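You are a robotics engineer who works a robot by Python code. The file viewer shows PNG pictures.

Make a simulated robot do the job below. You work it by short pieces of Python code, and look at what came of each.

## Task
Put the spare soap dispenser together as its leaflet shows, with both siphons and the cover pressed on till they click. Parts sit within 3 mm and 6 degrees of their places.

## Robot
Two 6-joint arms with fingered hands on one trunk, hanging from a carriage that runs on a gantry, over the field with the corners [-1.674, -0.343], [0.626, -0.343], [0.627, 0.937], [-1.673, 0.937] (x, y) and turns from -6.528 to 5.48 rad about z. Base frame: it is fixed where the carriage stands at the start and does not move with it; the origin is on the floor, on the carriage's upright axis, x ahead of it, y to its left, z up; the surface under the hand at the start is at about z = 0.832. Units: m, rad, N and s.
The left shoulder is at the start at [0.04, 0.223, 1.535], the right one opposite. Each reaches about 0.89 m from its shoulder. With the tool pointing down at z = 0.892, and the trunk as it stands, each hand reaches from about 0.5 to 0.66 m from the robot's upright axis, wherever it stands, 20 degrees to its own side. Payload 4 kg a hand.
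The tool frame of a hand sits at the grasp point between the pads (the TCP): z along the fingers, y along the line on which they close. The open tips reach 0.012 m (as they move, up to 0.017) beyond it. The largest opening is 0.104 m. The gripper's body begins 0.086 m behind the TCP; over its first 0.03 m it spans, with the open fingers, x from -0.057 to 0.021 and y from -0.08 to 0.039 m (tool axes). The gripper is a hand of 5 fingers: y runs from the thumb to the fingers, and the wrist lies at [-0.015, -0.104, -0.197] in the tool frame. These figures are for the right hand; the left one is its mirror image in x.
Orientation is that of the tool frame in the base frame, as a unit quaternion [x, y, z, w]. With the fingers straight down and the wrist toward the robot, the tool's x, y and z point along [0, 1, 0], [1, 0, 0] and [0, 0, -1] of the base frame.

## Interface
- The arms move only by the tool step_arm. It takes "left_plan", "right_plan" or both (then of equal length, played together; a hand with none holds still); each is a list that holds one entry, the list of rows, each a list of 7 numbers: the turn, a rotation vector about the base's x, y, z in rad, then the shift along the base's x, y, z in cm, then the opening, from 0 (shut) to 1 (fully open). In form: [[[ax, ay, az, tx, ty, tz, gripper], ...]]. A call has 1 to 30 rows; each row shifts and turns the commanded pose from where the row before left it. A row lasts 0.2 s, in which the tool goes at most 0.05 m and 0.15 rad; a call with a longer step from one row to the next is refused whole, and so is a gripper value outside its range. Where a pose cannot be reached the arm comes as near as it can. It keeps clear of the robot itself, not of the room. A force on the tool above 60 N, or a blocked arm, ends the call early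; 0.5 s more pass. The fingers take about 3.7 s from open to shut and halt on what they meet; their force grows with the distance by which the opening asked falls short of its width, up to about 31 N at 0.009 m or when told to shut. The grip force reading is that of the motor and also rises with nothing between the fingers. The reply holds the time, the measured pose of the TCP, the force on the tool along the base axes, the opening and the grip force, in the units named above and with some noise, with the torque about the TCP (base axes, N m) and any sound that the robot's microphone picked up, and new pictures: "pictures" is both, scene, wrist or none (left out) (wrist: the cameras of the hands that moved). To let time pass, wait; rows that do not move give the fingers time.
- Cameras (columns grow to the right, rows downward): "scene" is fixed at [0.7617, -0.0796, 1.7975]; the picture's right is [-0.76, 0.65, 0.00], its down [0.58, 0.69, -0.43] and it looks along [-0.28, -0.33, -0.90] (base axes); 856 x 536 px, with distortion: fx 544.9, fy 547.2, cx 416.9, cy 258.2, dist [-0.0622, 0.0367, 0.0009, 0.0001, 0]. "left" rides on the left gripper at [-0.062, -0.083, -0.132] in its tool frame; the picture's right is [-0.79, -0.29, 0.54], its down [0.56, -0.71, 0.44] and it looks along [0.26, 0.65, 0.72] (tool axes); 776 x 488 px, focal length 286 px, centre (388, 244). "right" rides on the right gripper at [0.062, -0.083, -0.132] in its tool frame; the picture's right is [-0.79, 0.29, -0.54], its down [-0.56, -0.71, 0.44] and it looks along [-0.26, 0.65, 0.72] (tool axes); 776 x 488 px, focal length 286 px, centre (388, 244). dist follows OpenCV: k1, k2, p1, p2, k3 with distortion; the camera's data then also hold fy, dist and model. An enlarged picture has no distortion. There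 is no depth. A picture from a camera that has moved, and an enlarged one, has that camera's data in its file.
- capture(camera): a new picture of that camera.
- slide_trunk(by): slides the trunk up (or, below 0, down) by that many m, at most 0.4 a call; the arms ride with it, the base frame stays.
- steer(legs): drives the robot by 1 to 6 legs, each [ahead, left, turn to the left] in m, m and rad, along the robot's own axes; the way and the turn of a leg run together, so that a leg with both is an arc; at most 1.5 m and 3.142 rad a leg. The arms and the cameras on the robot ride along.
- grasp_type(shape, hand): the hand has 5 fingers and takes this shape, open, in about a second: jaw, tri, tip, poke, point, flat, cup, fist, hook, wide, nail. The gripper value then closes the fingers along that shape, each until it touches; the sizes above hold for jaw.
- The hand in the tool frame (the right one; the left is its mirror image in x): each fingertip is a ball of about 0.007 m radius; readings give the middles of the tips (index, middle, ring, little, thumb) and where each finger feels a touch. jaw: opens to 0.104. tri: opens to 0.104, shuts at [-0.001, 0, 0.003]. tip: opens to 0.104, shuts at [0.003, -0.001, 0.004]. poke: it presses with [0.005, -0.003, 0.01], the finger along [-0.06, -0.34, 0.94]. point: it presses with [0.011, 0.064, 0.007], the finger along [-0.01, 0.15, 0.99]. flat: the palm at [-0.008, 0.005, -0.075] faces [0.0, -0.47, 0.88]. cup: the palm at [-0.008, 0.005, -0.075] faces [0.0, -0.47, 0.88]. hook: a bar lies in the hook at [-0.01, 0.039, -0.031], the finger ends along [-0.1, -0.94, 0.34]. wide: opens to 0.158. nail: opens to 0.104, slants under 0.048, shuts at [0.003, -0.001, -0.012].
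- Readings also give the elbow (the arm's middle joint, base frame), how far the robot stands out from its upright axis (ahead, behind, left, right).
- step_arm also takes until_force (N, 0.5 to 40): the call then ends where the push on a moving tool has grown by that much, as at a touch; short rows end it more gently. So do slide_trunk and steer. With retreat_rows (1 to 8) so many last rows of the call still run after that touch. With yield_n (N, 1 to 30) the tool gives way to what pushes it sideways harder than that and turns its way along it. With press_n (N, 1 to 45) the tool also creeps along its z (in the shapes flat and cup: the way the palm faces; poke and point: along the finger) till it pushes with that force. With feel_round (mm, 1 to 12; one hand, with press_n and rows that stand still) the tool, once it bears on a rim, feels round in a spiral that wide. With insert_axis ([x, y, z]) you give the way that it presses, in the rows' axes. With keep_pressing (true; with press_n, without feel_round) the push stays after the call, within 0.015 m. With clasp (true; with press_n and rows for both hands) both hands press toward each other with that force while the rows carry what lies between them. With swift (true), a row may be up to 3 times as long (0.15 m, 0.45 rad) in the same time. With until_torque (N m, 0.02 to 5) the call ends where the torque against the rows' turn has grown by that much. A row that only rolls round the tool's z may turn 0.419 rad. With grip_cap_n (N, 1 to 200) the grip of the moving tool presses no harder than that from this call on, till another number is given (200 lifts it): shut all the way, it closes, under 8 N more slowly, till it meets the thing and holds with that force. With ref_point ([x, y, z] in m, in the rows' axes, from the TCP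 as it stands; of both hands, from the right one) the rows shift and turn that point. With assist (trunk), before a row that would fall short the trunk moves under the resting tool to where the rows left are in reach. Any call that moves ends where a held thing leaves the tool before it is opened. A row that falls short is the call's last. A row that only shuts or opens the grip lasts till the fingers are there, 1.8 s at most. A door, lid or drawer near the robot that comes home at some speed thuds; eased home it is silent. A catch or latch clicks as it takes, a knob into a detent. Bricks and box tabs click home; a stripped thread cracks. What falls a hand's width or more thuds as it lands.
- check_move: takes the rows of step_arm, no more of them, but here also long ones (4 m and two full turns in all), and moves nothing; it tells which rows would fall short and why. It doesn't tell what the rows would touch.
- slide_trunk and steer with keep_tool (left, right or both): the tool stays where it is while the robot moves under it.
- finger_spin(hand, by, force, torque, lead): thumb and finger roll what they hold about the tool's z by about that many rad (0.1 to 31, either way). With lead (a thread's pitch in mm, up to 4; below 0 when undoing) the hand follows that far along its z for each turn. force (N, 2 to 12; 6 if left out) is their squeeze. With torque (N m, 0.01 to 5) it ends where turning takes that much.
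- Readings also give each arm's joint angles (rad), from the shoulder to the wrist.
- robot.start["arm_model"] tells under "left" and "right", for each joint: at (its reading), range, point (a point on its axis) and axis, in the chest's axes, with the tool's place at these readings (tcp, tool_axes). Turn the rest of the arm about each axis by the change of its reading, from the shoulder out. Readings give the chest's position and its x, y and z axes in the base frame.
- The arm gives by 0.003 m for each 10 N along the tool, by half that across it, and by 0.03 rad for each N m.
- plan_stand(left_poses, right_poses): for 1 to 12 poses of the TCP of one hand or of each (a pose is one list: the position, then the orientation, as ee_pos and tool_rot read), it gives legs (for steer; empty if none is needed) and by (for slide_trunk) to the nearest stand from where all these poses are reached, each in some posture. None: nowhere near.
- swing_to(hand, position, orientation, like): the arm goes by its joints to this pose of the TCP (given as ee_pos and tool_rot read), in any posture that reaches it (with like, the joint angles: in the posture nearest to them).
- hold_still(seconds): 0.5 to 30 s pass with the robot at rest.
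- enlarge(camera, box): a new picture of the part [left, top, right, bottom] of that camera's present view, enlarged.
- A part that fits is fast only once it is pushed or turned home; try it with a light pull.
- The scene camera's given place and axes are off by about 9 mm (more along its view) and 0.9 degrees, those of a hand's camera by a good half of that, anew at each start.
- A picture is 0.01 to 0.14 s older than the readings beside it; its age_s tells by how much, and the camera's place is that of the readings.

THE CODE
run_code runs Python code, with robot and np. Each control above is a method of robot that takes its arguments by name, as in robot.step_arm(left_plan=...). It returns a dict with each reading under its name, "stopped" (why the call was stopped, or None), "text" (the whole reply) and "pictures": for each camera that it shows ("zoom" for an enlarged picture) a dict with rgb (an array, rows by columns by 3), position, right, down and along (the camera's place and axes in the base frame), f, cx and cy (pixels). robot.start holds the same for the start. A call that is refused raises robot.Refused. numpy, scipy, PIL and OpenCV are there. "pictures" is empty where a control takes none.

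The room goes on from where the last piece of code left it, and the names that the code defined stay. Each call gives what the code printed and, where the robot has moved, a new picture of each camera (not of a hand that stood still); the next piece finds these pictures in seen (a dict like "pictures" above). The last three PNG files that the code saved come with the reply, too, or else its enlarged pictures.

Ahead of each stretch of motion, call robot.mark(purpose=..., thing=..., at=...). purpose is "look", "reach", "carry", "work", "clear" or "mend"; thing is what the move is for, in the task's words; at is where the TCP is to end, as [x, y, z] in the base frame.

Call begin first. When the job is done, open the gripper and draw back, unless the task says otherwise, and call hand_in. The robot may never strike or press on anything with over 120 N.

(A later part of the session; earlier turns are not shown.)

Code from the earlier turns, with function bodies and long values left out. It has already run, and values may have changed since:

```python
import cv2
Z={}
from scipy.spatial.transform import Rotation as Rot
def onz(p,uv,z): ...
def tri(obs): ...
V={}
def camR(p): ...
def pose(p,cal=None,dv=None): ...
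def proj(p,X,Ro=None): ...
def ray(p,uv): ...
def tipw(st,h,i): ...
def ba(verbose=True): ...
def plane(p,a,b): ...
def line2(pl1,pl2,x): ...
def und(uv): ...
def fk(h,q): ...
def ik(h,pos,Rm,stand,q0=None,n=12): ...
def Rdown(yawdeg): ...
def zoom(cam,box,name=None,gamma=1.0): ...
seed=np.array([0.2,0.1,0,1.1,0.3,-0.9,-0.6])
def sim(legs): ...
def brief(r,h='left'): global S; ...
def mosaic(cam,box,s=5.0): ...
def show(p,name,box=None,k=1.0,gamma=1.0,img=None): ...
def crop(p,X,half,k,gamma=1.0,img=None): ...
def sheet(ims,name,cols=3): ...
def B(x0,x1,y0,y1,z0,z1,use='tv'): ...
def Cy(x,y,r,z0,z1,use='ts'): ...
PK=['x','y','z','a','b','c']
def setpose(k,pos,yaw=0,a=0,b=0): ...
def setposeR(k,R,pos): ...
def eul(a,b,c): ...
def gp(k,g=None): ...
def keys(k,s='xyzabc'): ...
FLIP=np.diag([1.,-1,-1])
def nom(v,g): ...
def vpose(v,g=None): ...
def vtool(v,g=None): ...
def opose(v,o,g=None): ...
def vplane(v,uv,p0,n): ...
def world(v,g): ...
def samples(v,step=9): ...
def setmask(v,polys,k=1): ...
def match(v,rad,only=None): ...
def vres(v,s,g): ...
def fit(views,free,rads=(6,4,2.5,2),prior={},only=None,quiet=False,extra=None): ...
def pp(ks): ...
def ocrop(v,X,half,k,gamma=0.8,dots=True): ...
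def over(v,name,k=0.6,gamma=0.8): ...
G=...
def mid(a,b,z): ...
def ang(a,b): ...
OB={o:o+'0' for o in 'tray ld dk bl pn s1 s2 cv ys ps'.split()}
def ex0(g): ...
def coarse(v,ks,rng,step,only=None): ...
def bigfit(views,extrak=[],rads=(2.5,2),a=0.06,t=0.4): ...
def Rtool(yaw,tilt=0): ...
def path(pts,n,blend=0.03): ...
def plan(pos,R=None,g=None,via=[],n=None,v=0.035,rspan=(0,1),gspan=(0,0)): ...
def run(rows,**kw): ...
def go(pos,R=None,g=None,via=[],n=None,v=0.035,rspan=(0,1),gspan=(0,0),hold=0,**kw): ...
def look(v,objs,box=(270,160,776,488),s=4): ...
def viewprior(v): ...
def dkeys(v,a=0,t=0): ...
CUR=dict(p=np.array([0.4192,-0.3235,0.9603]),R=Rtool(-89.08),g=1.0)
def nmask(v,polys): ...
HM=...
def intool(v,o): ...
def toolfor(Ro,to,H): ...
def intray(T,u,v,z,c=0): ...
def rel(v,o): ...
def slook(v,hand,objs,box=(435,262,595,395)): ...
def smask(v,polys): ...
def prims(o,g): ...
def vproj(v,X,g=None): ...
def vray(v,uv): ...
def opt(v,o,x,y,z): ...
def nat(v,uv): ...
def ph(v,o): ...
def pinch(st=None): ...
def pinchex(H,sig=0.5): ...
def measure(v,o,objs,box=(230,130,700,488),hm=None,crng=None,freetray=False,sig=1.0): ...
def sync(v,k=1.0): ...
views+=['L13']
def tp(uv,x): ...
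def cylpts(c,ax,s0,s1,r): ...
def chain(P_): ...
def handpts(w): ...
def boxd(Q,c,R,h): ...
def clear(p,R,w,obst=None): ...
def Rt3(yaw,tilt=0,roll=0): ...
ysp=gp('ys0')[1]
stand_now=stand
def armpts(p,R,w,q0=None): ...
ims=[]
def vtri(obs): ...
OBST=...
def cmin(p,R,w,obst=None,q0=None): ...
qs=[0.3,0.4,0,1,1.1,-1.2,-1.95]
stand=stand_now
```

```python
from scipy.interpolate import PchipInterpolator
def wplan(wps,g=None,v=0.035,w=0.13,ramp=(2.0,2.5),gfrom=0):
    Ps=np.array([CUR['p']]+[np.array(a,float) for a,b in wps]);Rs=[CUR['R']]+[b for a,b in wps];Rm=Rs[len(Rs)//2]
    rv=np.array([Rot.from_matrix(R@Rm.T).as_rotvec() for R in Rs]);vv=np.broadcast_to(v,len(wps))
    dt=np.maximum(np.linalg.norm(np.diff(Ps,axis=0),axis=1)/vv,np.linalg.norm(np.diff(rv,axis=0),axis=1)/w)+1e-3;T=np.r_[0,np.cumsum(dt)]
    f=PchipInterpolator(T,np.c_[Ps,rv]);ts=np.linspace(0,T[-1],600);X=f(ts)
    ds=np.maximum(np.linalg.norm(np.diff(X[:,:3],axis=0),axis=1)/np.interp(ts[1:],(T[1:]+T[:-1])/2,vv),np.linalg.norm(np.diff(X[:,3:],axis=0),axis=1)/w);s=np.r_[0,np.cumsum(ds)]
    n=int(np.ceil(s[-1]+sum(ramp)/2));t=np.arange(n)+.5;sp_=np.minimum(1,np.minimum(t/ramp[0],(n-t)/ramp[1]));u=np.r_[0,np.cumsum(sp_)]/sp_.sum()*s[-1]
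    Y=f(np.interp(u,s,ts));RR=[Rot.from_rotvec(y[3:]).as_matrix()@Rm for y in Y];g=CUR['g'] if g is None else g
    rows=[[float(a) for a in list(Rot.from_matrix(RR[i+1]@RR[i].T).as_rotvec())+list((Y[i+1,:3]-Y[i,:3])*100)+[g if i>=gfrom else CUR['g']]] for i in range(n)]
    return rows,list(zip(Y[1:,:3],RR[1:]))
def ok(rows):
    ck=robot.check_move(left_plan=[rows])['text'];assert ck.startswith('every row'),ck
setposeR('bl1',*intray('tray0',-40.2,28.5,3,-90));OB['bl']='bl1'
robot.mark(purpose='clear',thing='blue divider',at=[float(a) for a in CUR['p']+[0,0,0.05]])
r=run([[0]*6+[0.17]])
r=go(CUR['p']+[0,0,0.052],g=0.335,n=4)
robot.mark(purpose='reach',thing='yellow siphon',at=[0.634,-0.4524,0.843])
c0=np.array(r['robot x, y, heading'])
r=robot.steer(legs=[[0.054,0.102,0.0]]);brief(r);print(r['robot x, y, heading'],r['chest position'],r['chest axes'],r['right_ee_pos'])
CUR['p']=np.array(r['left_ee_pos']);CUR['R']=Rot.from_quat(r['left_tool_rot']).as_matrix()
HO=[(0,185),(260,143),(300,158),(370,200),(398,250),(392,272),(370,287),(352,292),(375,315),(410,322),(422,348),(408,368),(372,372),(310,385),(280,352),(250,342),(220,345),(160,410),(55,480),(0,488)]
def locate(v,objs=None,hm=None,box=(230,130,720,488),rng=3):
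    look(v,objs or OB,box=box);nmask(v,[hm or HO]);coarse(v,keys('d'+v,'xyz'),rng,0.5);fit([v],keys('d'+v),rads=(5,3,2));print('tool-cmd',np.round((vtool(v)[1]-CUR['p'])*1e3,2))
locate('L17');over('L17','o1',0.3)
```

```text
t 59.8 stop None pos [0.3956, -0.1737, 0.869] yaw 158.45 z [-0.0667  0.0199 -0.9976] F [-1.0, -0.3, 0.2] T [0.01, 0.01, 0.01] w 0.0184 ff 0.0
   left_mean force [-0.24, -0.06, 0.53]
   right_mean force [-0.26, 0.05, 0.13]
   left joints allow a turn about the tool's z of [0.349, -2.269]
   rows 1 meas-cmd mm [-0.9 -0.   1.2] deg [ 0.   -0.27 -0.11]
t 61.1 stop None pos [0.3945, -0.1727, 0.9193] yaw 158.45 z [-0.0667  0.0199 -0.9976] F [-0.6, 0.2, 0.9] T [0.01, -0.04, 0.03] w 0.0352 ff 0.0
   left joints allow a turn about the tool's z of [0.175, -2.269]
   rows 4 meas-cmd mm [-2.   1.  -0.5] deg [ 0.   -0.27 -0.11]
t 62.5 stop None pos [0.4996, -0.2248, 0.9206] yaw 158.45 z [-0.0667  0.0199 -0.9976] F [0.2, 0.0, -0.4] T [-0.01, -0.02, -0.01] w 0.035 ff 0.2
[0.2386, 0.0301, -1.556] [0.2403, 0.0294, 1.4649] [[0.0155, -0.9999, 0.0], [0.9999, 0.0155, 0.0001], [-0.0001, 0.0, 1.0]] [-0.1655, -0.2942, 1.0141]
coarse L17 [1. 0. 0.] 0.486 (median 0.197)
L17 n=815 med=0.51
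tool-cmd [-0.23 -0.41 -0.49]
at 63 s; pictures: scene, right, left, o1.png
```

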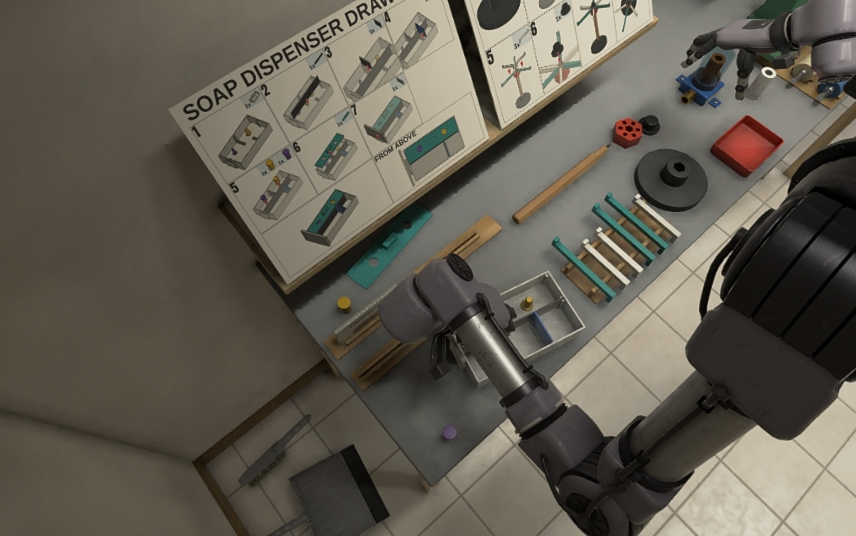

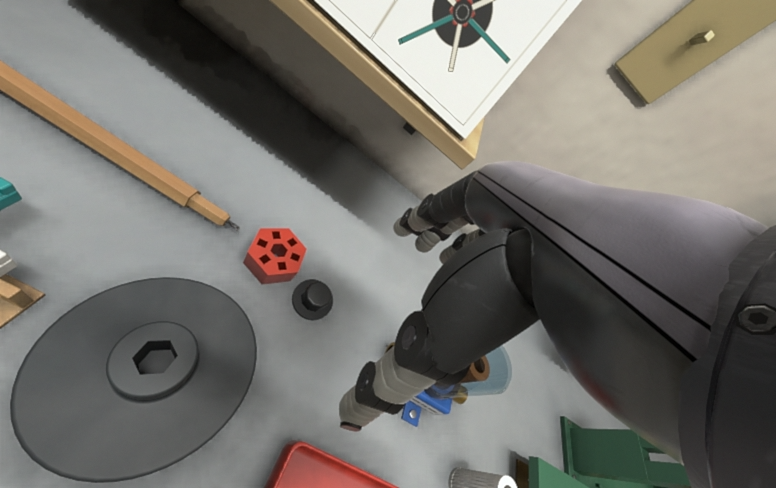

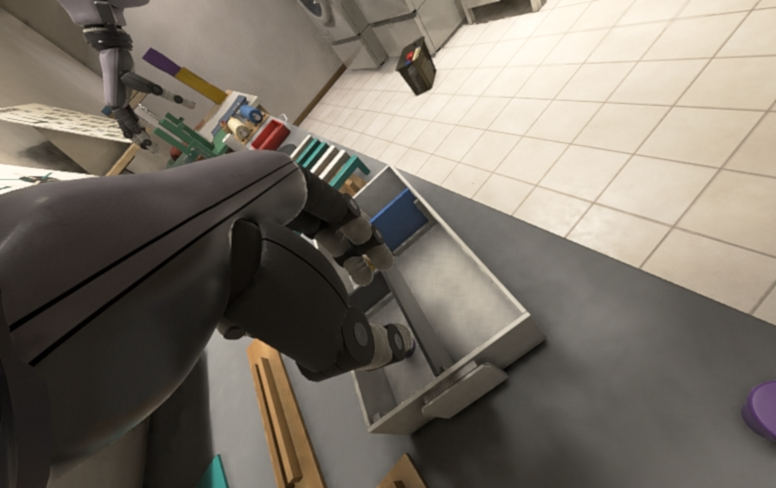

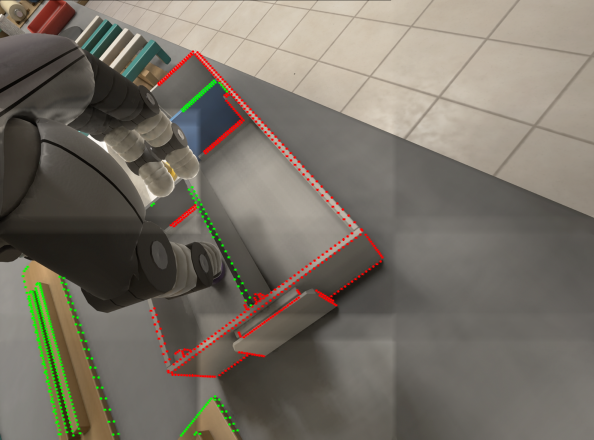

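```python
views+=['L10','L14','L17']
XK=keys('Hld')+keys('Hdk')+keys('Hbl')+keys('ld1','xyc')+keys('dk1','xyc')+keys('bl1','xyc')
setpose('Hld',[0.00167,0.0036,-0.0363],2.26,2.37,-1.29)
bigfit(views,XK,rads=(3,2.5,2));pp(keys('ys0','xyz')+keys('ps0','xyz')+keys('cv0','xyzc')+keys('tray0','xyzc')+['sH','sc','ysr','ysR','psr','psR','fz','pz'])
sync('L17',0.7);stand=(0.2403,0.0294,-1.5553,1.465);print(S['left_fingertips'])
ysp=gp('ys0')[1];Rg=Rt3(-170,0,16);pg=ysp+[0,0,0.021]-Rg@[0.0005,0.0,0.0035];print(pg)
X=pg[0];R32=Rt3(-170,0,32)
W1=[([0.62,-0.36,0.93],Rt3(-175,0,29)),([X,-0.42,0.92],R32)]
W2=[([X,-0.433,0.905],R32),([X,-0.444,0.89],R32),([X,-0.452,0.875],Rt3(-170,0,30)),([X,-0.452,0.86],Rt3(-170,0,24)),(pg,Rg)]
rows,poses=wplan(W1+W2,v=[0.035,0.025,0.012,0.01,0.01,0.008,0.008]);ok(rows);print(len(rows))
for p_,R_ in poses[6::2]+poses[-1:]: print(p_,clear(p_,R_,0.035))
```

```text
S0 n=2017 med=0.25 S1 n=961 med=0.25 R0 n=2335 med=0.22 L0 n=562 med=0.35 L1 n=1367 med=0.22 L2 n=1184 med=0.22 L3 n=499 med=0.32 L5 n=1532 med=0.42 S5 n=601 med=0.35 L8 n=545 med=0.26 L13 n=921 med=0.32 L10 n=1158 med=0.26 L14 n=913 med=0.28 L17 n=833 med=0.35
L=220.02(0.27), W=124.92(0.15), H=49.54(0.10), zt=818.02(0.19), left.x=3.16(0.24), left.y=3.28(0.27), left.z=1.40(0.30), left.a=-0.35(0.05), left.b=0.26(0.04), left.c=0.04(0.06)
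L0 [-0.47 -0.42  1.15 -0.    0.   -0.01]
L1 [-1.35 -0.8  -1.24  0.06  0.15  0.04]
L2 [-0.38  0.79 -0.35  0.01  0.05  0.05]
L3 [-0.08  0.11  0.12  0.08  0.01  0.08]
L5 [ 0.73  0.67 -0.33  0.07  0.05 -0.05]
L8 [-0.23  0.04  0.19 -0.15  0.03  0.01]
L13 [-0.69 -0.09 -0.05 -0.01  0.11 -0.07]
L10 [-0.01  0.02 -0.23 -0.03 -0.01  0.03]
L14 [ 0.45  0.09  0.46  0.02 -0.04  0.01]
L17 [ 1.22  0.37  0.1  -0.03 -0.05  0.04]
ys0.x=633.87(0.41), ys0.y=-452.05(0.40), ys0.z=818.02(0.19), ps0.x=637.76(0.28), ps0.y=-150.58(0.28), ps0.z=818.02(0.19), cv0.x=481.62(0.43), cv0.y=-505.12(0.40), cv0.z=818.03(0.19), cv0.c=11.42(0.08), tray0.x=427.37(0.21), tray0.y=-213.11(0.21), tray0.z=818.02(0.19), tray0.c=-13.80(0.08), sH=33.27(0.17), sc=4.68(0.21), ysr=10.42(0.08), ysR=11.76(0.09), psr=8.49(0.10), psR=11.87(0.06), fz=7.80(0.11), pz=34.84(0.12)
[[-0.008, 0.0255, 0.0042], [0.0099, 0.0253, 0.0046], [0.026, -0.0069, -0.0547], [0.0424, -0.0097, -0.0617], [-0.0004, -0.0251, 0.0029]]
[ 0.6336 -0.4506  0.8422]
20
[ 0.6206 -0.3619  0.93  ] shelf 66(curl) leaf 76(curl) panel 36(fing) claw 58(fing) q [-0.27  0.7   1.78  1.35 -0.95 -1.78]
[ 0.6325 -0.4099  0.9234] shelf 27(curl) leaf 39(curl) panel 14(fing) claw 35(fing) q [-0.13  0.62  1.65  1.28 -0.96 -1.8 ]
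[ 0.6336 -0.4321  0.9062] shelf 15(curl) leaf 31(curl) panel 17(thumb) claw 23(fing) q [-0.04  0.55  1.53  1.26 -0.99 -1.87]
[ 0.6336 -0.4442  0.8897] shelf 16(palm) leaf 32(palm) panel 15(thumb) claw 23(fing) q [ 0.03  0.51  1.42  1.25 -1.   -1.94]
[ 0.6336 -0.452   0.8727] shelf 16(palm) leaf 31(palm) panel 12(thumb) claw 21(fing) q [ 0.1   0.47  1.3   1.22 -1.04 -1.97]
[ 0.6336 -0.4519  0.8565] shelf 13(palm) leaf 33(palm) panel 9(thumb) claw 16(fing) q [ 0.2   0.44  1.15  1.17 -1.14 -1.95]
[ 0.6336 -0.4508  0.8438] shelf 13(w6) leaf 18(w5) panel 9(thumb) claw 14(fing) q [ 0.3   0.41  1.    1.12 -1.21 -1.95]
[ 0.6336 -0.4506  0.8422] shelf 12(w6) leaf 15(w5) panel 9(thumb) claw 14(fing) q [ 0.31  0.41  0.98  1.12 -1.21 -1.95]
at 63 s; pictures: scene
```

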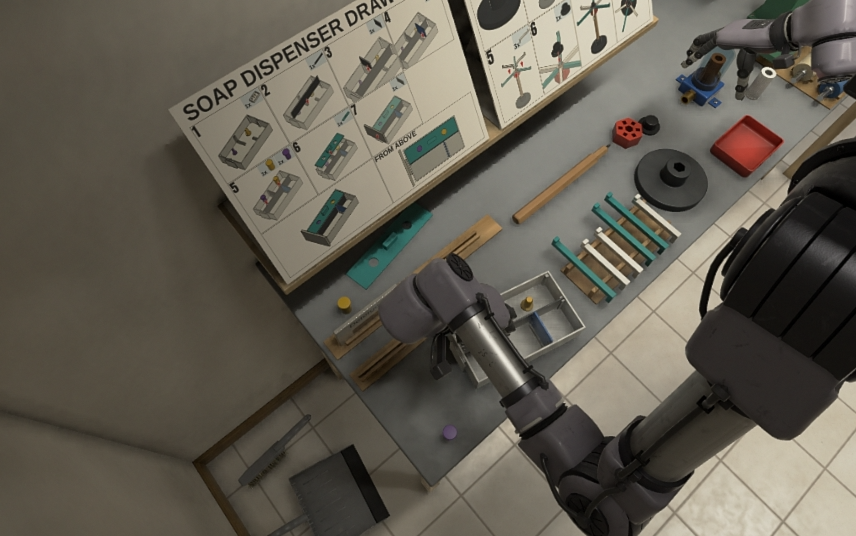

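```python
rows,_=wplan(W1,v=[0.035,0.025]);r=run(rows)
rows,_=wplan(W2[:2]+[([X,-0.452,0.87],Rt3(-170,0,28))],v=0.006,ramp=(1,1.5));r=run(rows,until_force=2.5)
locate('L18',box=(230,130,720,488));ph('L18','ys')
zoom('scene',[260,210,420,350],'lh',0.7)
```

```text
t 65.1 stop None pos [0.6332, -0.4211, 0.9198] yaw -170.08 z [ 0.0887 -0.5166 -0.8516] F [-0.4, 0.0, -0.1] T [-0.01, -0.01, 0.01] w 0.035 ff 0.0
   left joints allow a turn about the tool's z of [1.571, -1.222]
   rows 11 meas-cmd mm [-0.4 -1.1 -0.2] deg [ 0.36  0.18 -0.08]
t 68.0 stop None pos [0.6349, -0.4527, 0.8704] yaw -170.20 z [ 0.0763 -0.4695 -0.8796] F [-0.7, 0.2, 0.9] T [0.03, 0.05, -0.01] w 0.035 ff 0.0
   left joints allow a turn about the tool's z of [1.396, -1.222]
   rows 12 meas-cmd mm [ 1.3 -0.7  0.4] deg [-0.45  0.23 -0.2 ]
coarse L18 [-1.   1.  -0.5] 0.305 (median 0.120)
L18 n=381 med=1.02
tool-cmd [-0.21  1.01 -0.08]
in tool [-23.68   0.37 -46.2 ] [28.03  4.6  81.22] tool-cmd [-0.21  1.01 -0.08]
at 68 s; pictures: scene, left, lh.png
```

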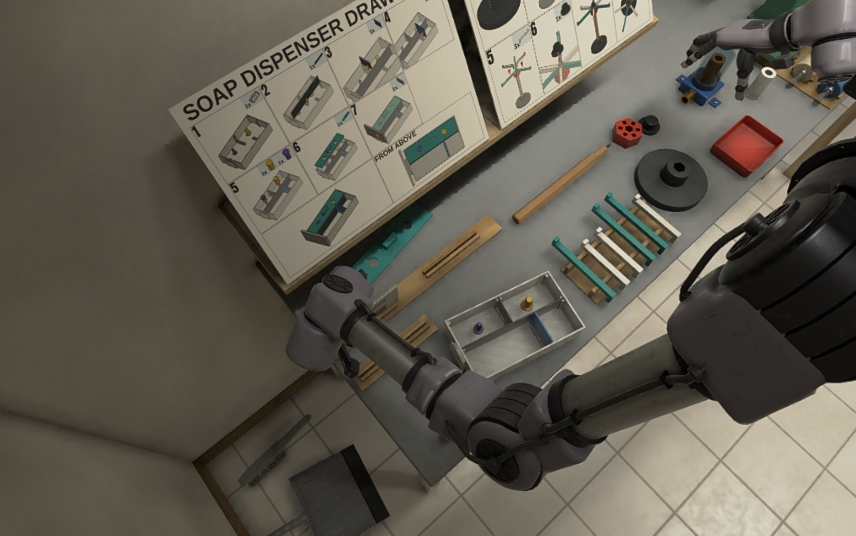

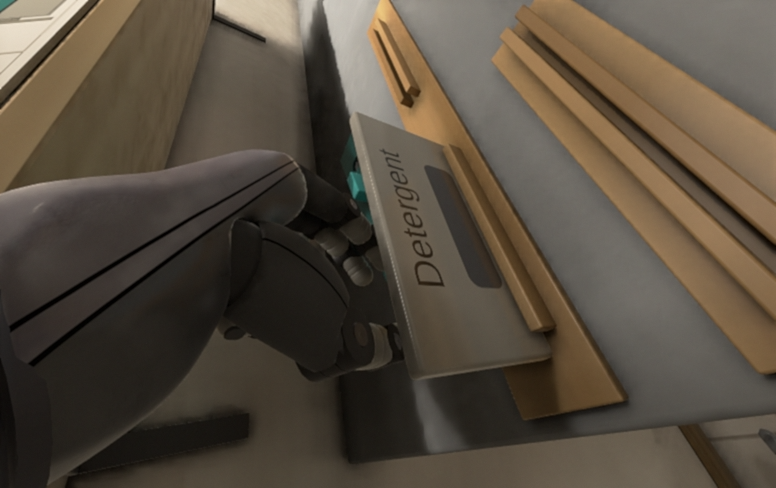

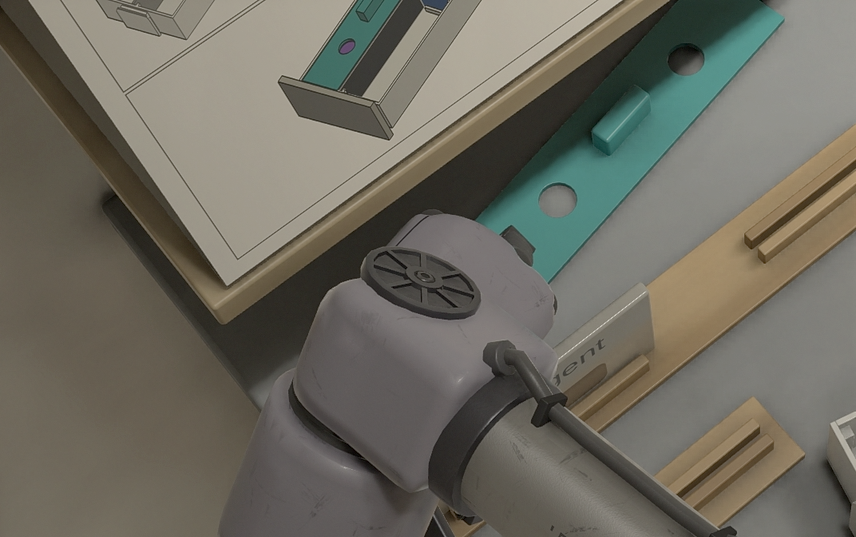

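```python
rows,_=wplan([([X,-0.4518,0.857],Rt3(-170,0,22.5)),(pg,Rg)],v=0.006,ramp=(1,1.5));r=run(rows,until_force=2.5)
assert not r['stopped']
r=run([[0]*6+[0.0]],grip_cap_n=12);print(r['left_fingertips'])
zoom('left',[310,220,470,380],'lh',0.5)
```

```text
t 69.7 stop None pos [0.6339, -0.4519, 0.8426] yaw -170.01 z [ 0.0465 -0.2744 -0.9605] F [0.8, 0.5, 0.1] T [-0.02, -0.03, 0.0] w 0.035 ff 0.0
   left joints allow a turn about the tool's z of [1.222, -1.396]
   rows 6 meas-cmd mm [ 0.3 -1.3  0.4] deg [-0.17  0.08 -0.01]
t 71.4 stop None pos [0.6341, -0.4516, 0.8425] yaw -170.01 z [ 0.0465 -0.2744 -0.9605] F [-0.8, 0.3, 0.7] T [-0.01, 0.0, 0.01] w 0.0136 ff 8.4
   left_mean force [-0.19, 0.12, 0.21]
   left_touch [[-0.0035, 0.0099, 0.0037], [0.0072, 0.008, 0.0028], None, None, [0.0, -0.0089, 0.0022]]
   right_mean force [-0.18, 0.17, -0.17]
   left joints allow a turn about the tool's z of [1.222, -1.396]
   rows 1 meas-cmd mm [ 0.5 -1.   0.3] deg [-0.17  0.08 -0.01]
[[-0.0072, 0.0146, 0.0038], [0.0098, 0.012, 0.0047], [0.0259, -0.0073, -0.0599], [0.0419, -0.0099, -0.0649], [-0.0005, -0.015, 0.003]]
at 71 s; pictures: scene, left, lh.png
```

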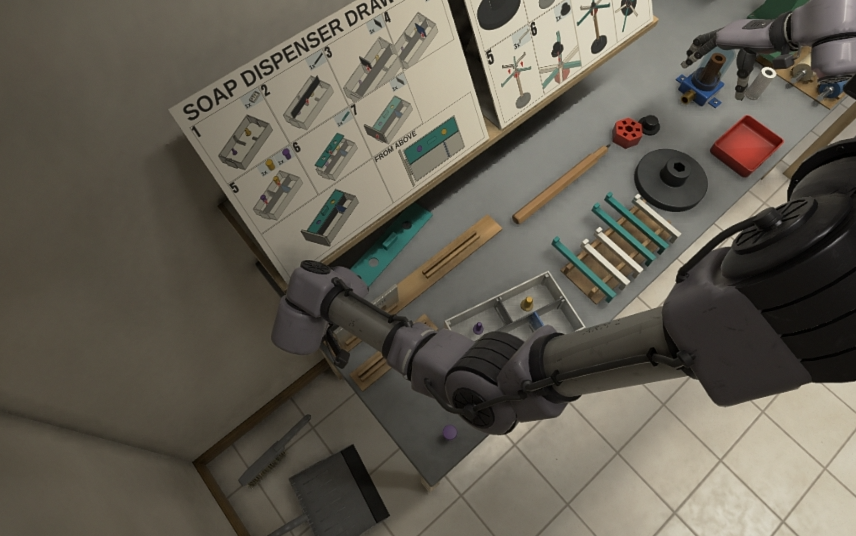

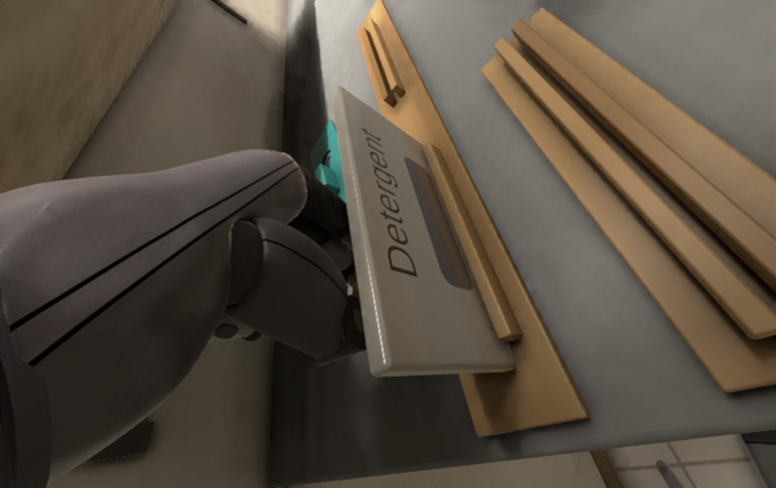

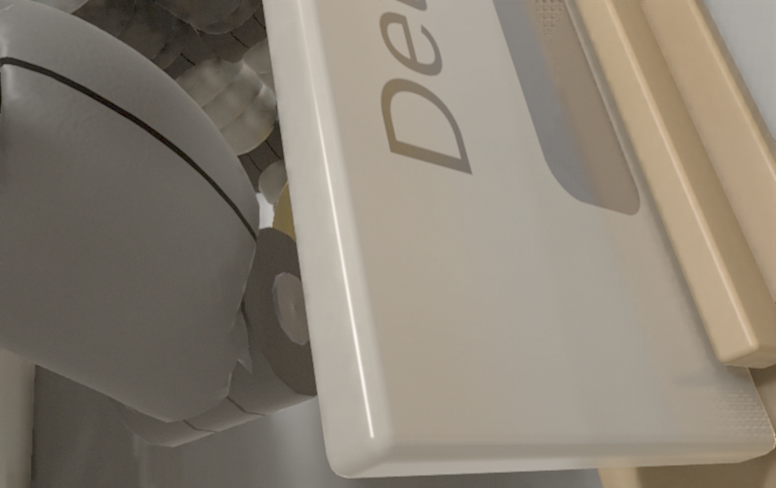

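```python
Rf=CUR['R']@FLIP
Ro=eul(0,0,-80);setposeR('Hys',Rf.T@Ro,Rf.T@(ysp-CUR['p']));pp(keys('Hys'))
_hp=handpts;HELD=None
def handpts(w):
    D=_hp(w)
    if HELD is not None: D['held']=HELD
    return D
def held_from(H,Q):
    R,t=gp(H);return np.c_[(Q[:,:3]@R.T+t)@FLIP,Q[:,3]]
HELD=held_from('Hys',cylpts(np.zeros(3),np.array([0,0,1.]),0,0.033,0.012))
p,R=toolfor(*intray('tray0',-53,-32.5,52,-90),'Hys');print(p)
W=[([X,-0.4518,0.857],Rt3(-170,0,22.5)),([X,-0.452,0.875],Rt3(-170,0,31)),([X,-0.445,0.895],Rt3(-170,0,35)),([X,-0.428,0.92],Rt3(-170,0,35)),([X-0.003,-0.40,0.938],Rt3(-171,0,33)),([0.56,-0.32,0.938],Rt3(-180,0,25)),(p+[0.012,-0.004,0.025],R),(p,R)]
rows,poses=wplan(W,v=[0.009,0.009,0.011,0.014,0.018,0.035,0.035,0.015]);ok(rows);print(len(rows))
cl=[cmin(p_,R_,0.016) for p_,R_ in poses];print(np.round(cl))
assert min(cl)>8
robot.mark(purpose='carry',thing='yellow siphon',at=[float(p[0]),float(p[1]),0.85])
r=run(rows);print(r['left_fingertips'])
o=dict(OB,ys='Hys');st=[k for k in o if k!='ys']
look('L19',o,box=(230,130,700,488),s=5);nmask('L19',[HM])
coarse('L19',keys('dL19','xyz'),3,0.5,only=st);fit(['L19'],keys('dL19'),rads=(5,3,2),only=st)
sheet([ocrop('L19',opt('L19','ys',0,0,5),250,1.5,0.6)],'c',1)
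```

```text
Hys.x=-5.29(0.00), Hys.y=0.00(0.00), Hys.z=-23.69(0.00), Hys.a=0.00(0.00), Hys.b=16.00(0.00), Hys.c=0.00(0.00)
[ 0.3685 -0.2306  0.8942]
24
[  9.  10.  10.  11.  14.  17.  15.  14.  16.  14.  18.  24.  38.  58.  77.  99. 125. 151. 167. 176. 184. 187. 187. 187.]
t 76.6 stop None pos [0.3698, -0.231, 0.8941] yaw 166.04 z [-0.0682 -0.2695 -0.9606] F [-0.1, -0.4, -0.6] T [0.0, -0.01, -0.01] w 0.0142 ff 12.3
   left_touch [[-0.0051, 0.0099, 0.004], [0.0072, 0.008, 0.0025], None, None, [-0.0003, -0.009, 0.0033]]
   left joints allow a turn about the tool's z of [0.175, -0.873]
   rows 24 meas-cmd mm [ 1.3 -0.4 -0.1] deg [-0.12  0.1  -0.16]
[[-0.0069, 0.0137, 0.0043], [0.0096, 0.0112, 0.0037], [0.0265, -0.0038, -0.0658], [0.043, -0.0074, -0.0706], [-0.0013, -0.0149, 0.0026]]
coarse L19 [-1.   0.5  0. ] 0.434 (median 0.127)
L19 n=1058 med=0.57
at 77 s; pictures: scene, left, c.png
```

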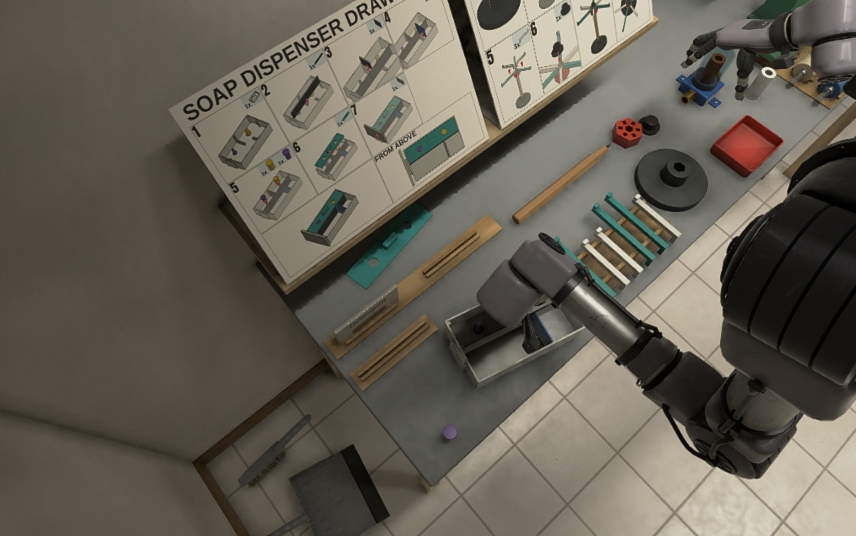

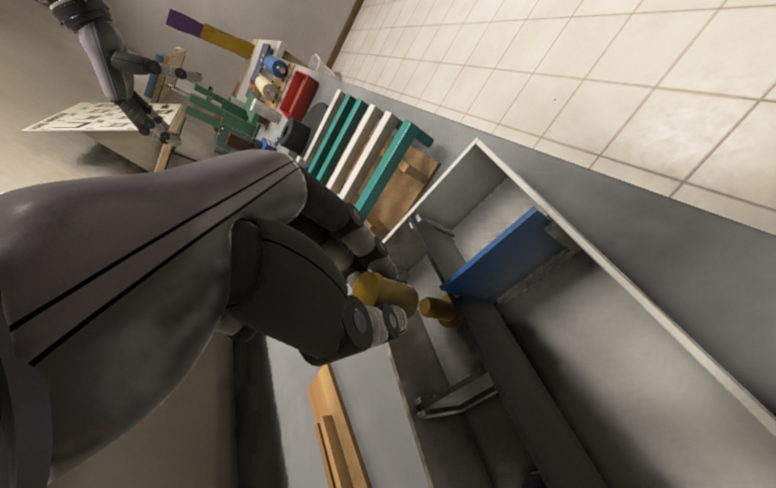

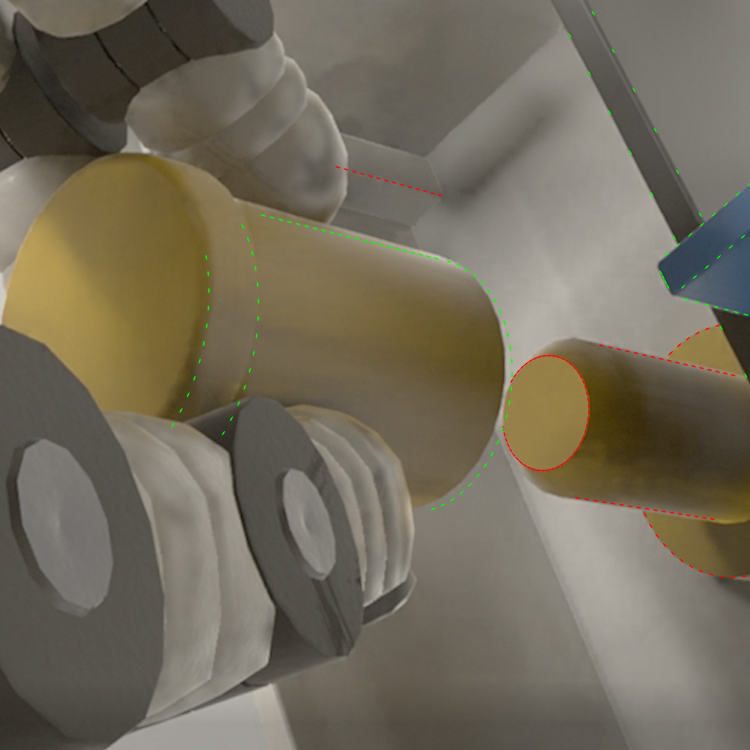

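```python
def cropmask(v,c0,half,k,polys,val=1):
    for q in polys: cv2.fillPoly(V[v]['mask'],[(np.array(q)/k+c0-half).astype(np.int32)],val)
c0=vproj('L19',opt('L19','ys',0,0,5))
cropmask('L19',c0,250,1.5,[[(-10,300),(20,190),(110,135),(220,175),(530,250),(530,520),(420,520),(410,440),(330,400),(240,385),(170,410),(110,400),(10,320)]],0)
def circex(H,sig=0.5):
    f=np.array(S['left_fingertips'])[[0,1,4]]@FLIP
    def ex(g):
        R,t=gp(H,g);d=np.linalg.norm(((f-t)@R)[:,:2],axis=1)*1e3;return (d-d.mean())/sig
    return ex
fit(['L19'],keys('Hys','xyzab'),rads=(10,6,3,2),only=['ys'],prior={'Hys.z':(-23.7,0.7)});pp(keys('Hys'));print(rel('L19','ys'),circex('Hys',1)(G))
fit(['L19'],keys('Hys','xyzab'),rads=(3,2),only=['ys'],prior={'Hys.z':(-23.7,0.7)},extra=circex('Hys'));pp(keys('Hys'));print(rel('L19','ys'),circex('Hys',1)(G),vtool('L19')[1]-CUR['p'])
sheet([ocrop('L19',c0,250,1,0.6)],'c',1)
def trayobst(T='tray0'):
    R,t=gp(T);D={}
    for n,b in dict(wv=B(-110,110,-62.5,-59.5,0,49.5),ld=B(-107,107,-5.5,-2.5,0,49.5),back=B(-110,-107,-62,62,0,49.5),front=B(107,110,-62,62,0,49.5),dk=B(-1.5,1.5,-59,-6,0,44),bl=B(-41.5,-38.5,-2,59,0,60)).items(): D[n]=(R@b[1]+t,R,b[2])
    return D
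HELD=None
p,R=toolfor(*intray('tray0',-53,-32.5,7.5,-90),'Hys')
for w in(0.014,0.03): print(clear(p,R,w,trayobst()))
```

```text
L19 n=94 med=0.37
Hys.x=-5.01(0.14), Hys.y=-0.35(0.24), Hys.z=-22.76(0.39), Hys.a=-0.11(0.29), Hys.b=14.01(0.22), Hys.c=0.00(0.00)
(array([-53.3049, -31.8828,  52.527 ]), array([ -0.1902,  -2.1121, -90.1379])) [-0.0571 -0.36    0.4171]
L19 n=94 med=0.38
Hys.x=-5.09(0.11), Hys.y=-0.19(0.18), Hys.z=-22.51(0.27), Hys.a=-0.19(0.27), Hys.b=13.95(0.21), Hys.c=0.00(0.00)
(array([-53.1441, -31.7355,  52.7508]), array([ -0.2714,  -2.1729, -90.1378])) [-0.0064 -0.1599  0.1663] [ 0.0002  0.0006 -0.0004]
wv 8(fing) ld 3(fing) back 18(fing) front 100(cam) dk 14(thumb) bl 16(thumb) q [-0.34 -0.13  1.85  0.56 -1.51 -1.99]
wv 8(fing) ld 3(fing) back 12(fing) front 100(cam) dk 8(thumb) bl 21(thumb) q [-0.34 -0.13  1.85  0.56 -1.51 -1.99]
at 77 s; pictures: c.png
```

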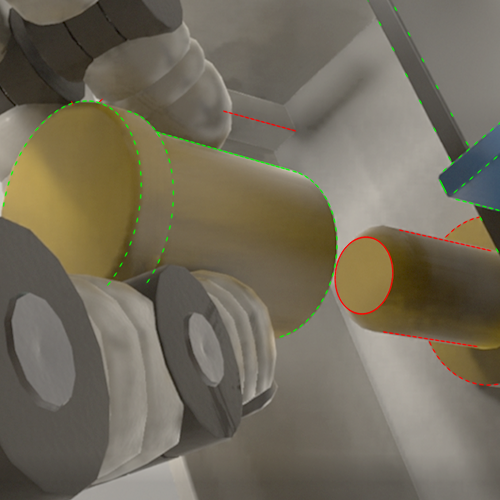

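```python
sync('L19',0.8)
p,R=toolfor(*intray('tray0',-53,-32.5,6.0,-85),'Hys');print(clear(p,R,0.03,trayobst()))
rows=plan(p,R,via=[[p[0],p[1],CUR['p'][2]-0.008]],n=12,v=0.006,rspan=(0,0.35));ok(rows)
r=run(rows,until_force=6);print(r['left_fingertips'])
def zrel(H,T='tray0'):
    Rf=Rot.from_quat(S['left_tool_rot']).as_matrix()@FLIP;R,t=gp(T);return np.round((np.array(S['left_ee_pos'])+Rf@gp(H)[1]-t)@R*1e3,1)
print(zrel('Hys'))
zoom('left',[320,230,480,360],'lh',0.6)
```

```text
wv 6(fing) ld 5(fing) back 10(fing) front 105(cam) dk 8(thumb) bl 18(thumb) q [-0.36 -0.14  1.86  0.55 -1.45 -1.93]
t 79.5 stop None pos [0.3683, -0.2321, 0.8485] yaw 171.39 z [-0.0292 -0.2371 -0.971 ] F [0.8, 0.4, 5.5] T [0.0, 0.04, 0.0] w 0.0141 ff 11.8
   left_touch [[-0.004, 0.0104, 0.0041], [0.007, 0.0076, 0.0037], None, None, [0.0009, -0.0103, 0.0031]]
   left joints allow a turn about the tool's z of [0.175, -0.698]
   heard snap
   rows 12 meas-cmd mm [-0.  -0.5  1.4] deg [ 0.1  -0.22  0.18]
[[-0.0067, 0.0139, 0.0032], [0.0105, 0.0108, 0.0023], [0.0265, -0.0038, -0.0658], [0.043, -0.0074, -0.0706], [-0.0002, -0.0158, 0.003]]
[-52.8 -33.    7.4]
at 79 s; pictures: scene, left, lh.png
```

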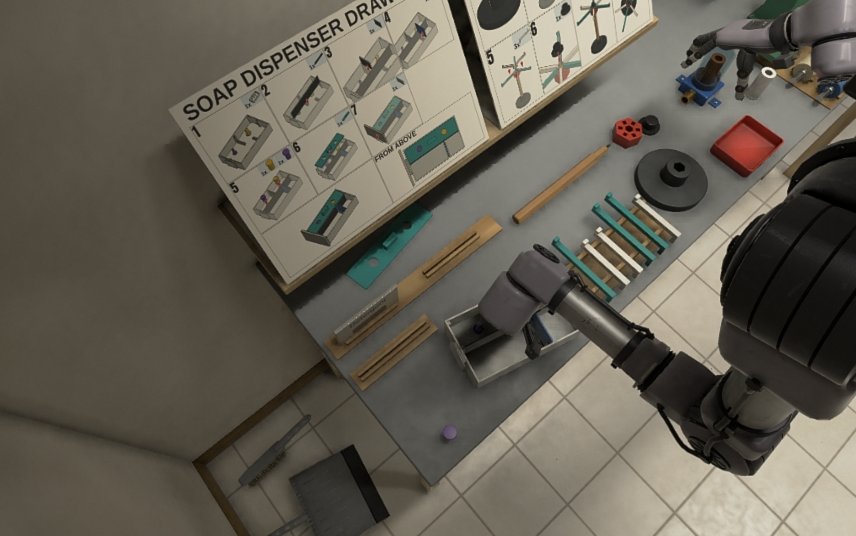

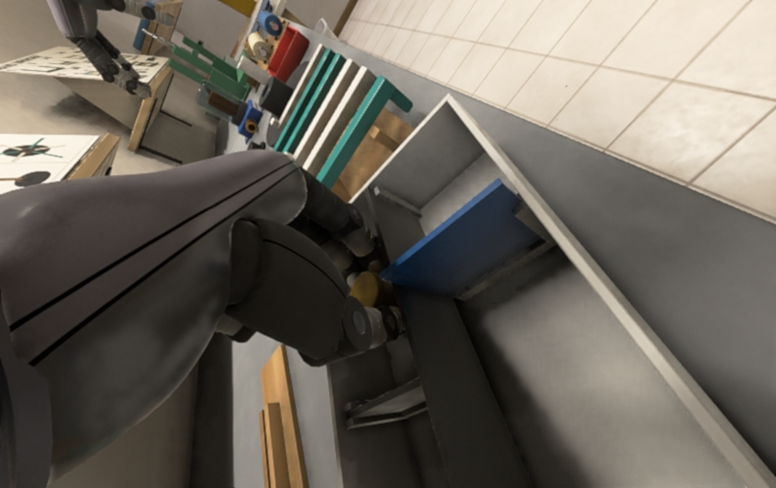

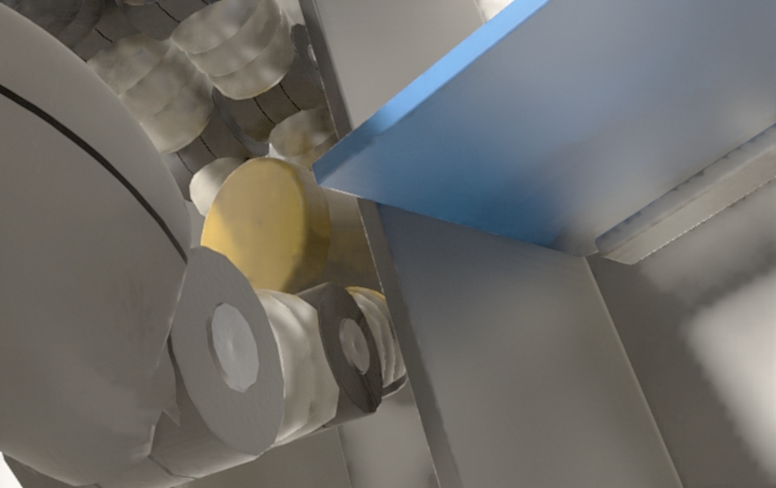

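```python
robot.mark(purpose='work',thing='yellow siphon',at=[float(a) for a in CUR['p']+[0,0,0.0023]])
r=run([[0,0,0,0,0,0.15,0],[0,0,0,0,0,0.08,0]]+[[0]*7]*3);print(zrel('Hys'))
V['S20']=mosaic('scene',[435,300,520,395],6);V['S20']['objs']=dict(tray='trayX')
for k in PK: G['trayX.'+k]=G['tray0.'+k]
locate('L20',o,hm=HM);print(rel('L20','ys'))
sheet([ocrop('L20',opt('L20','ys',0,0,25),120,1.5,0.6)],'c',1)
```

```text
t 80.5 stop None pos [0.3683, -0.232, 0.849] yaw 171.30 z [-0.0294 -0.2373 -0.971 ] F [0.9, 0.3, 1.3] T [-0.03, -0.01, 0.01] w 0.0141 ff 12.1
   left_mean force [0.0, 0.12, 1.93]
   left_touch [[-0.0045, 0.0102, 0.0043], [0.0073, 0.008, 0.0025], None, None, [0.0008, -0.0104, 0.0031]]
   right_mean force [-0.15, -0.12, -0.05]
   left joints allow a turn about the tool's z of [0.175, -0.698]
   rows 5 meas-cmd mm [-0.  -0.4 -0.4] deg [ 0.09 -0.23  0.1 ]
[-52.9 -32.9   7.9]
coarse L20 [ 1.   1.  -0.5] 0.423 (median 0.144)
L20 n=783 med=0.57
tool-cmd [-0.    0.71 -0.31]
(array([-53.0617, -31.8021,   7.9848]), array([  0.2766,   0.0034, -84.8703]))
at 81 s; pictures: scene, c.png
```

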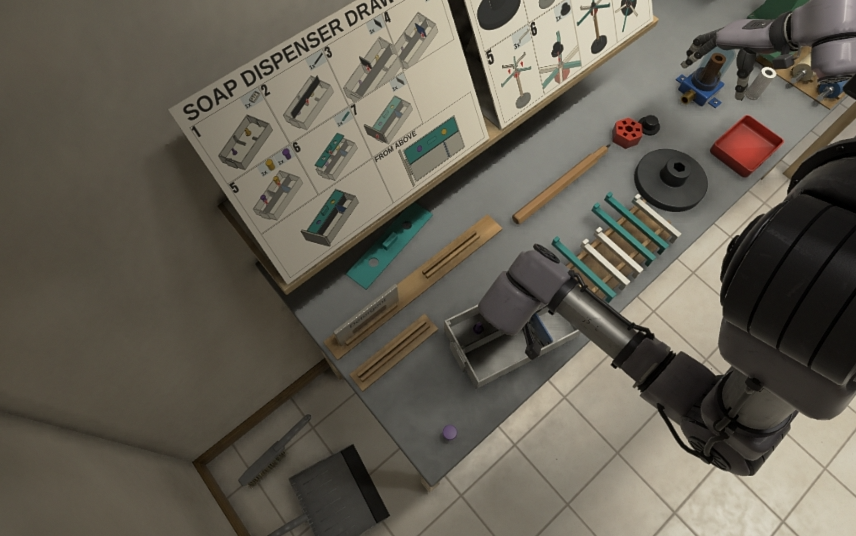

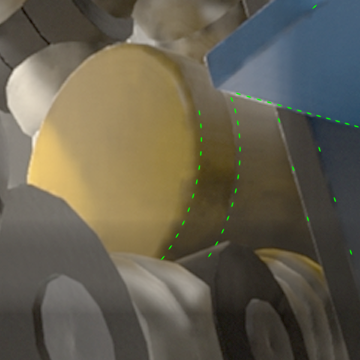

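```python
r=run([[0,0,0,0,0,0.14,0],[0,0,0,0,0,0.08,0]]+[[0]*7]*3);print(zrel('Hys'))
locate('L21',o,hm=HM)
def unmask_nat(v,poly): 
    p=V[v];cv2.fillPoly(p['mask'],[np.array([nat(v,a) for a in poly]).astype(np.int32)],0)
CAPM=[(349,292),(353,276),(365,268),(380,273),(424,284),(424,316),(408,316),(404,306),(380,303),(366,305),(352,295)]
for v in('L20','L21'):
    unmask_nat(v,CAPM);G0=dict(G);fit([v],keys('Hys','xyz'),rads=(6,3,2),only=['ys'],prior={'Hys.x':(G['Hys.x'],0.2),'Hys.y':(G['Hys.y'],0.3)});pp(keys('Hys','xyz'));print(rel(v,'ys'));G.update(G0)
sheet([ocrop('L21',opt('L21','ys',0,0,25),120,1.5,0.6)],'c',1)
```

```text
t 81.6 stop None pos [0.3685, -0.2314, 0.851] yaw 171.30 z [-0.0294 -0.2373 -0.971 ] F [0.0, 0.2, -1.7] T [0.01, 0.03, -0.01] w 0.0138 ff 12.0
   left_mean force [0.14, 0.2, -2.25]
   left_touch [[-0.0035, 0.01, 0.0049], [0.007, 0.008, 0.0032], None, None, [0.0012, -0.0103, 0.0024]]
   right_mean force [0.13, 0.18, 0.63]
   left joints allow a turn about the tool's z of [0.175, -0.698]
   rows 5 meas-cmd mm [ 0.2  0.2 -0.6] deg [ 0.09 -0.23  0.1 ]
[-52.8 -32.2   9.9]
coarse L21 [ 1.   0.5 -0.5] 0.361 (median 0.146)
L21 n=712 med=0.76
tool-cmd [ 0.36  0.79 -0.69]
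L20 n=54 med=0.77
Hys.x=-4.89(0.14), Hys.y=0.07(0.23), Hys.z=-21.92(0.29)
(array([-52.8065, -31.8336,   8.6059]), array([  0.2766,   0.0034, -84.8703]))
L21 n=57 med=0.72
Hys.x=-5.05(0.14), Hys.y=-0.12(0.23), Hys.z=-22.77(0.29)
(array([-52.6389, -31.7494,   9.5644]), array([  0.282 ,  -0.0532, -84.9857]))
at 82 s; pictures: scene, c.png
```

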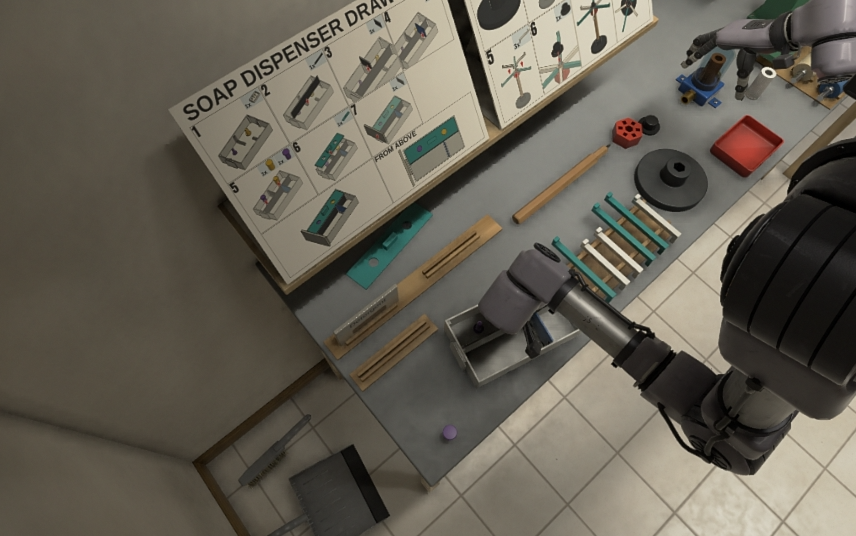

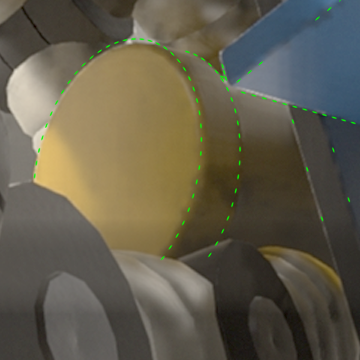

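```python
robot.mark(purpose='clear',thing='yellow siphon',at=[float(a) for a in CUR['p']+[0,0,0.05]])
r=run([[0,0,0,0,0,-0.15,0],[0]*6+[0.3]])
setposeR('ys1',*intray('tray0',-53,-32.5,8.3));OB['ys']='ys1'
psp=gp('ps0')[1];Rg=Rt3(-192,0,0);pg=psp+[0,0,0.0205]-Rg@[0.0005,0.0005,0.0035]
robot.mark(purpose='reach',thing='purple siphon',at=[float(a) for a in pg])
c=CUR['p'].copy();Rc=CUR['R'].copy()
rows,poses=wplan([(c+[0,0,0.028],Rc),(c+[0.025,0.004,0.058],Rt3(-189,0,12)),(pg+[-0.04,-0.012,0.062],Rt3(-192,0,1)),(pg+[0,0,0.03],Rg),(pg,Rg)],g=0.32,v=[0.016,0.025,0.04,0.028,0.014],gfrom=4);ok(rows)
print(np.round([cmin(p_,R_,0.031,trayobst()) for p_,R_ in poses]))
r=run(rows)
def traytrack(v,newT,maskp=None,objs=None):
    # re-measure the tray (and what is fitted in it) from the scene camera
    slook(v,None,objs or OB);del V[v]['hand']
    if maskp: smask(v,maskp)
    return retray([v],newT)
FIT=['ld','dk','bl','ys']
def retray(vs,newT,extra=[]):
    old=OB['tray'];R0,t0=gp(old)
    for k in PK: G[newT+'.'+k]=G.get(old+'.'+k,0)
    for v in vs: V[v]['objs']['tray']=newT
    fit(vs,keys(newT,'xyc')+extra,rads=(6,4,2,2),only=['tray']);R1,t1=gp(newT);OB['tray']=newT
    for n in FIT:
        R,t=gp(OB[n]);setposeR(n+newT,R1@R0.T@R,t1+R1@R0.T@(t-t0));OB[n]=n+newT
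        for v in vs: V[v]['objs'][n]=OB[n]
    print('tray moved',np.round((t1-t0)*1e3,2),round(G[newT+'.c']-G[old+'.c'],2))
locate('L22',{k:OB[k] for k in('ps','s1','s2','tray','ld','bl')});ph('L22','ps')
sheet([ocrop('L22',opt('L22','ps',0,0,20),180,1.2,0.7)],'c',1)
```

```text
t 83.1 stop None pos [0.3675, -0.232, 0.8501] yaw 171.30 z [-0.0294 -0.2373 -0.971 ] F [0.3, 0.4, 0.6] T [0.03, 0.01, 0.03] w 0.0317 ff 0.1
   left joints allow a turn about the tool's z of [0.175, -0.698]
   rows 2 meas-cmd mm [-0.8 -0.4  0. ] deg [ 0.09 -0.23  0.1 ]
[ 6.  6. 14. 26. 17. 29. 31. 29. 32. 26. 39. 52. 56. 52. 50. 49.]
t 86.7 stop None pos [0.6375, -0.1507, 0.842] yaw 168.07 z [-0.0041  0.0018 -1.    ] F [-0.4, 0.2, 0.2] T [-0.01, 0.0, 0.02] w 0.0334 ff 0.1
   left joints allow a turn about the tool's z of [1.222, -4.712]
   rows 16 meas-cmd mm [-0.9 -0.5 -0. ] deg [0.11 0.23 0.07]
coarse L22 [-1.   0.5 -1.5] 0.399 (median 0.189)
L22 n=196 med=0.47
tool-cmd [-1.42  0.19 -0.65]
in tool [  0.41   0.98 -23.35] [ -0.08  -0.1  102.04] tool-cmd [-1.42  0.19 -0.65]
at 87 s; pictures: scene, left, c.png
```

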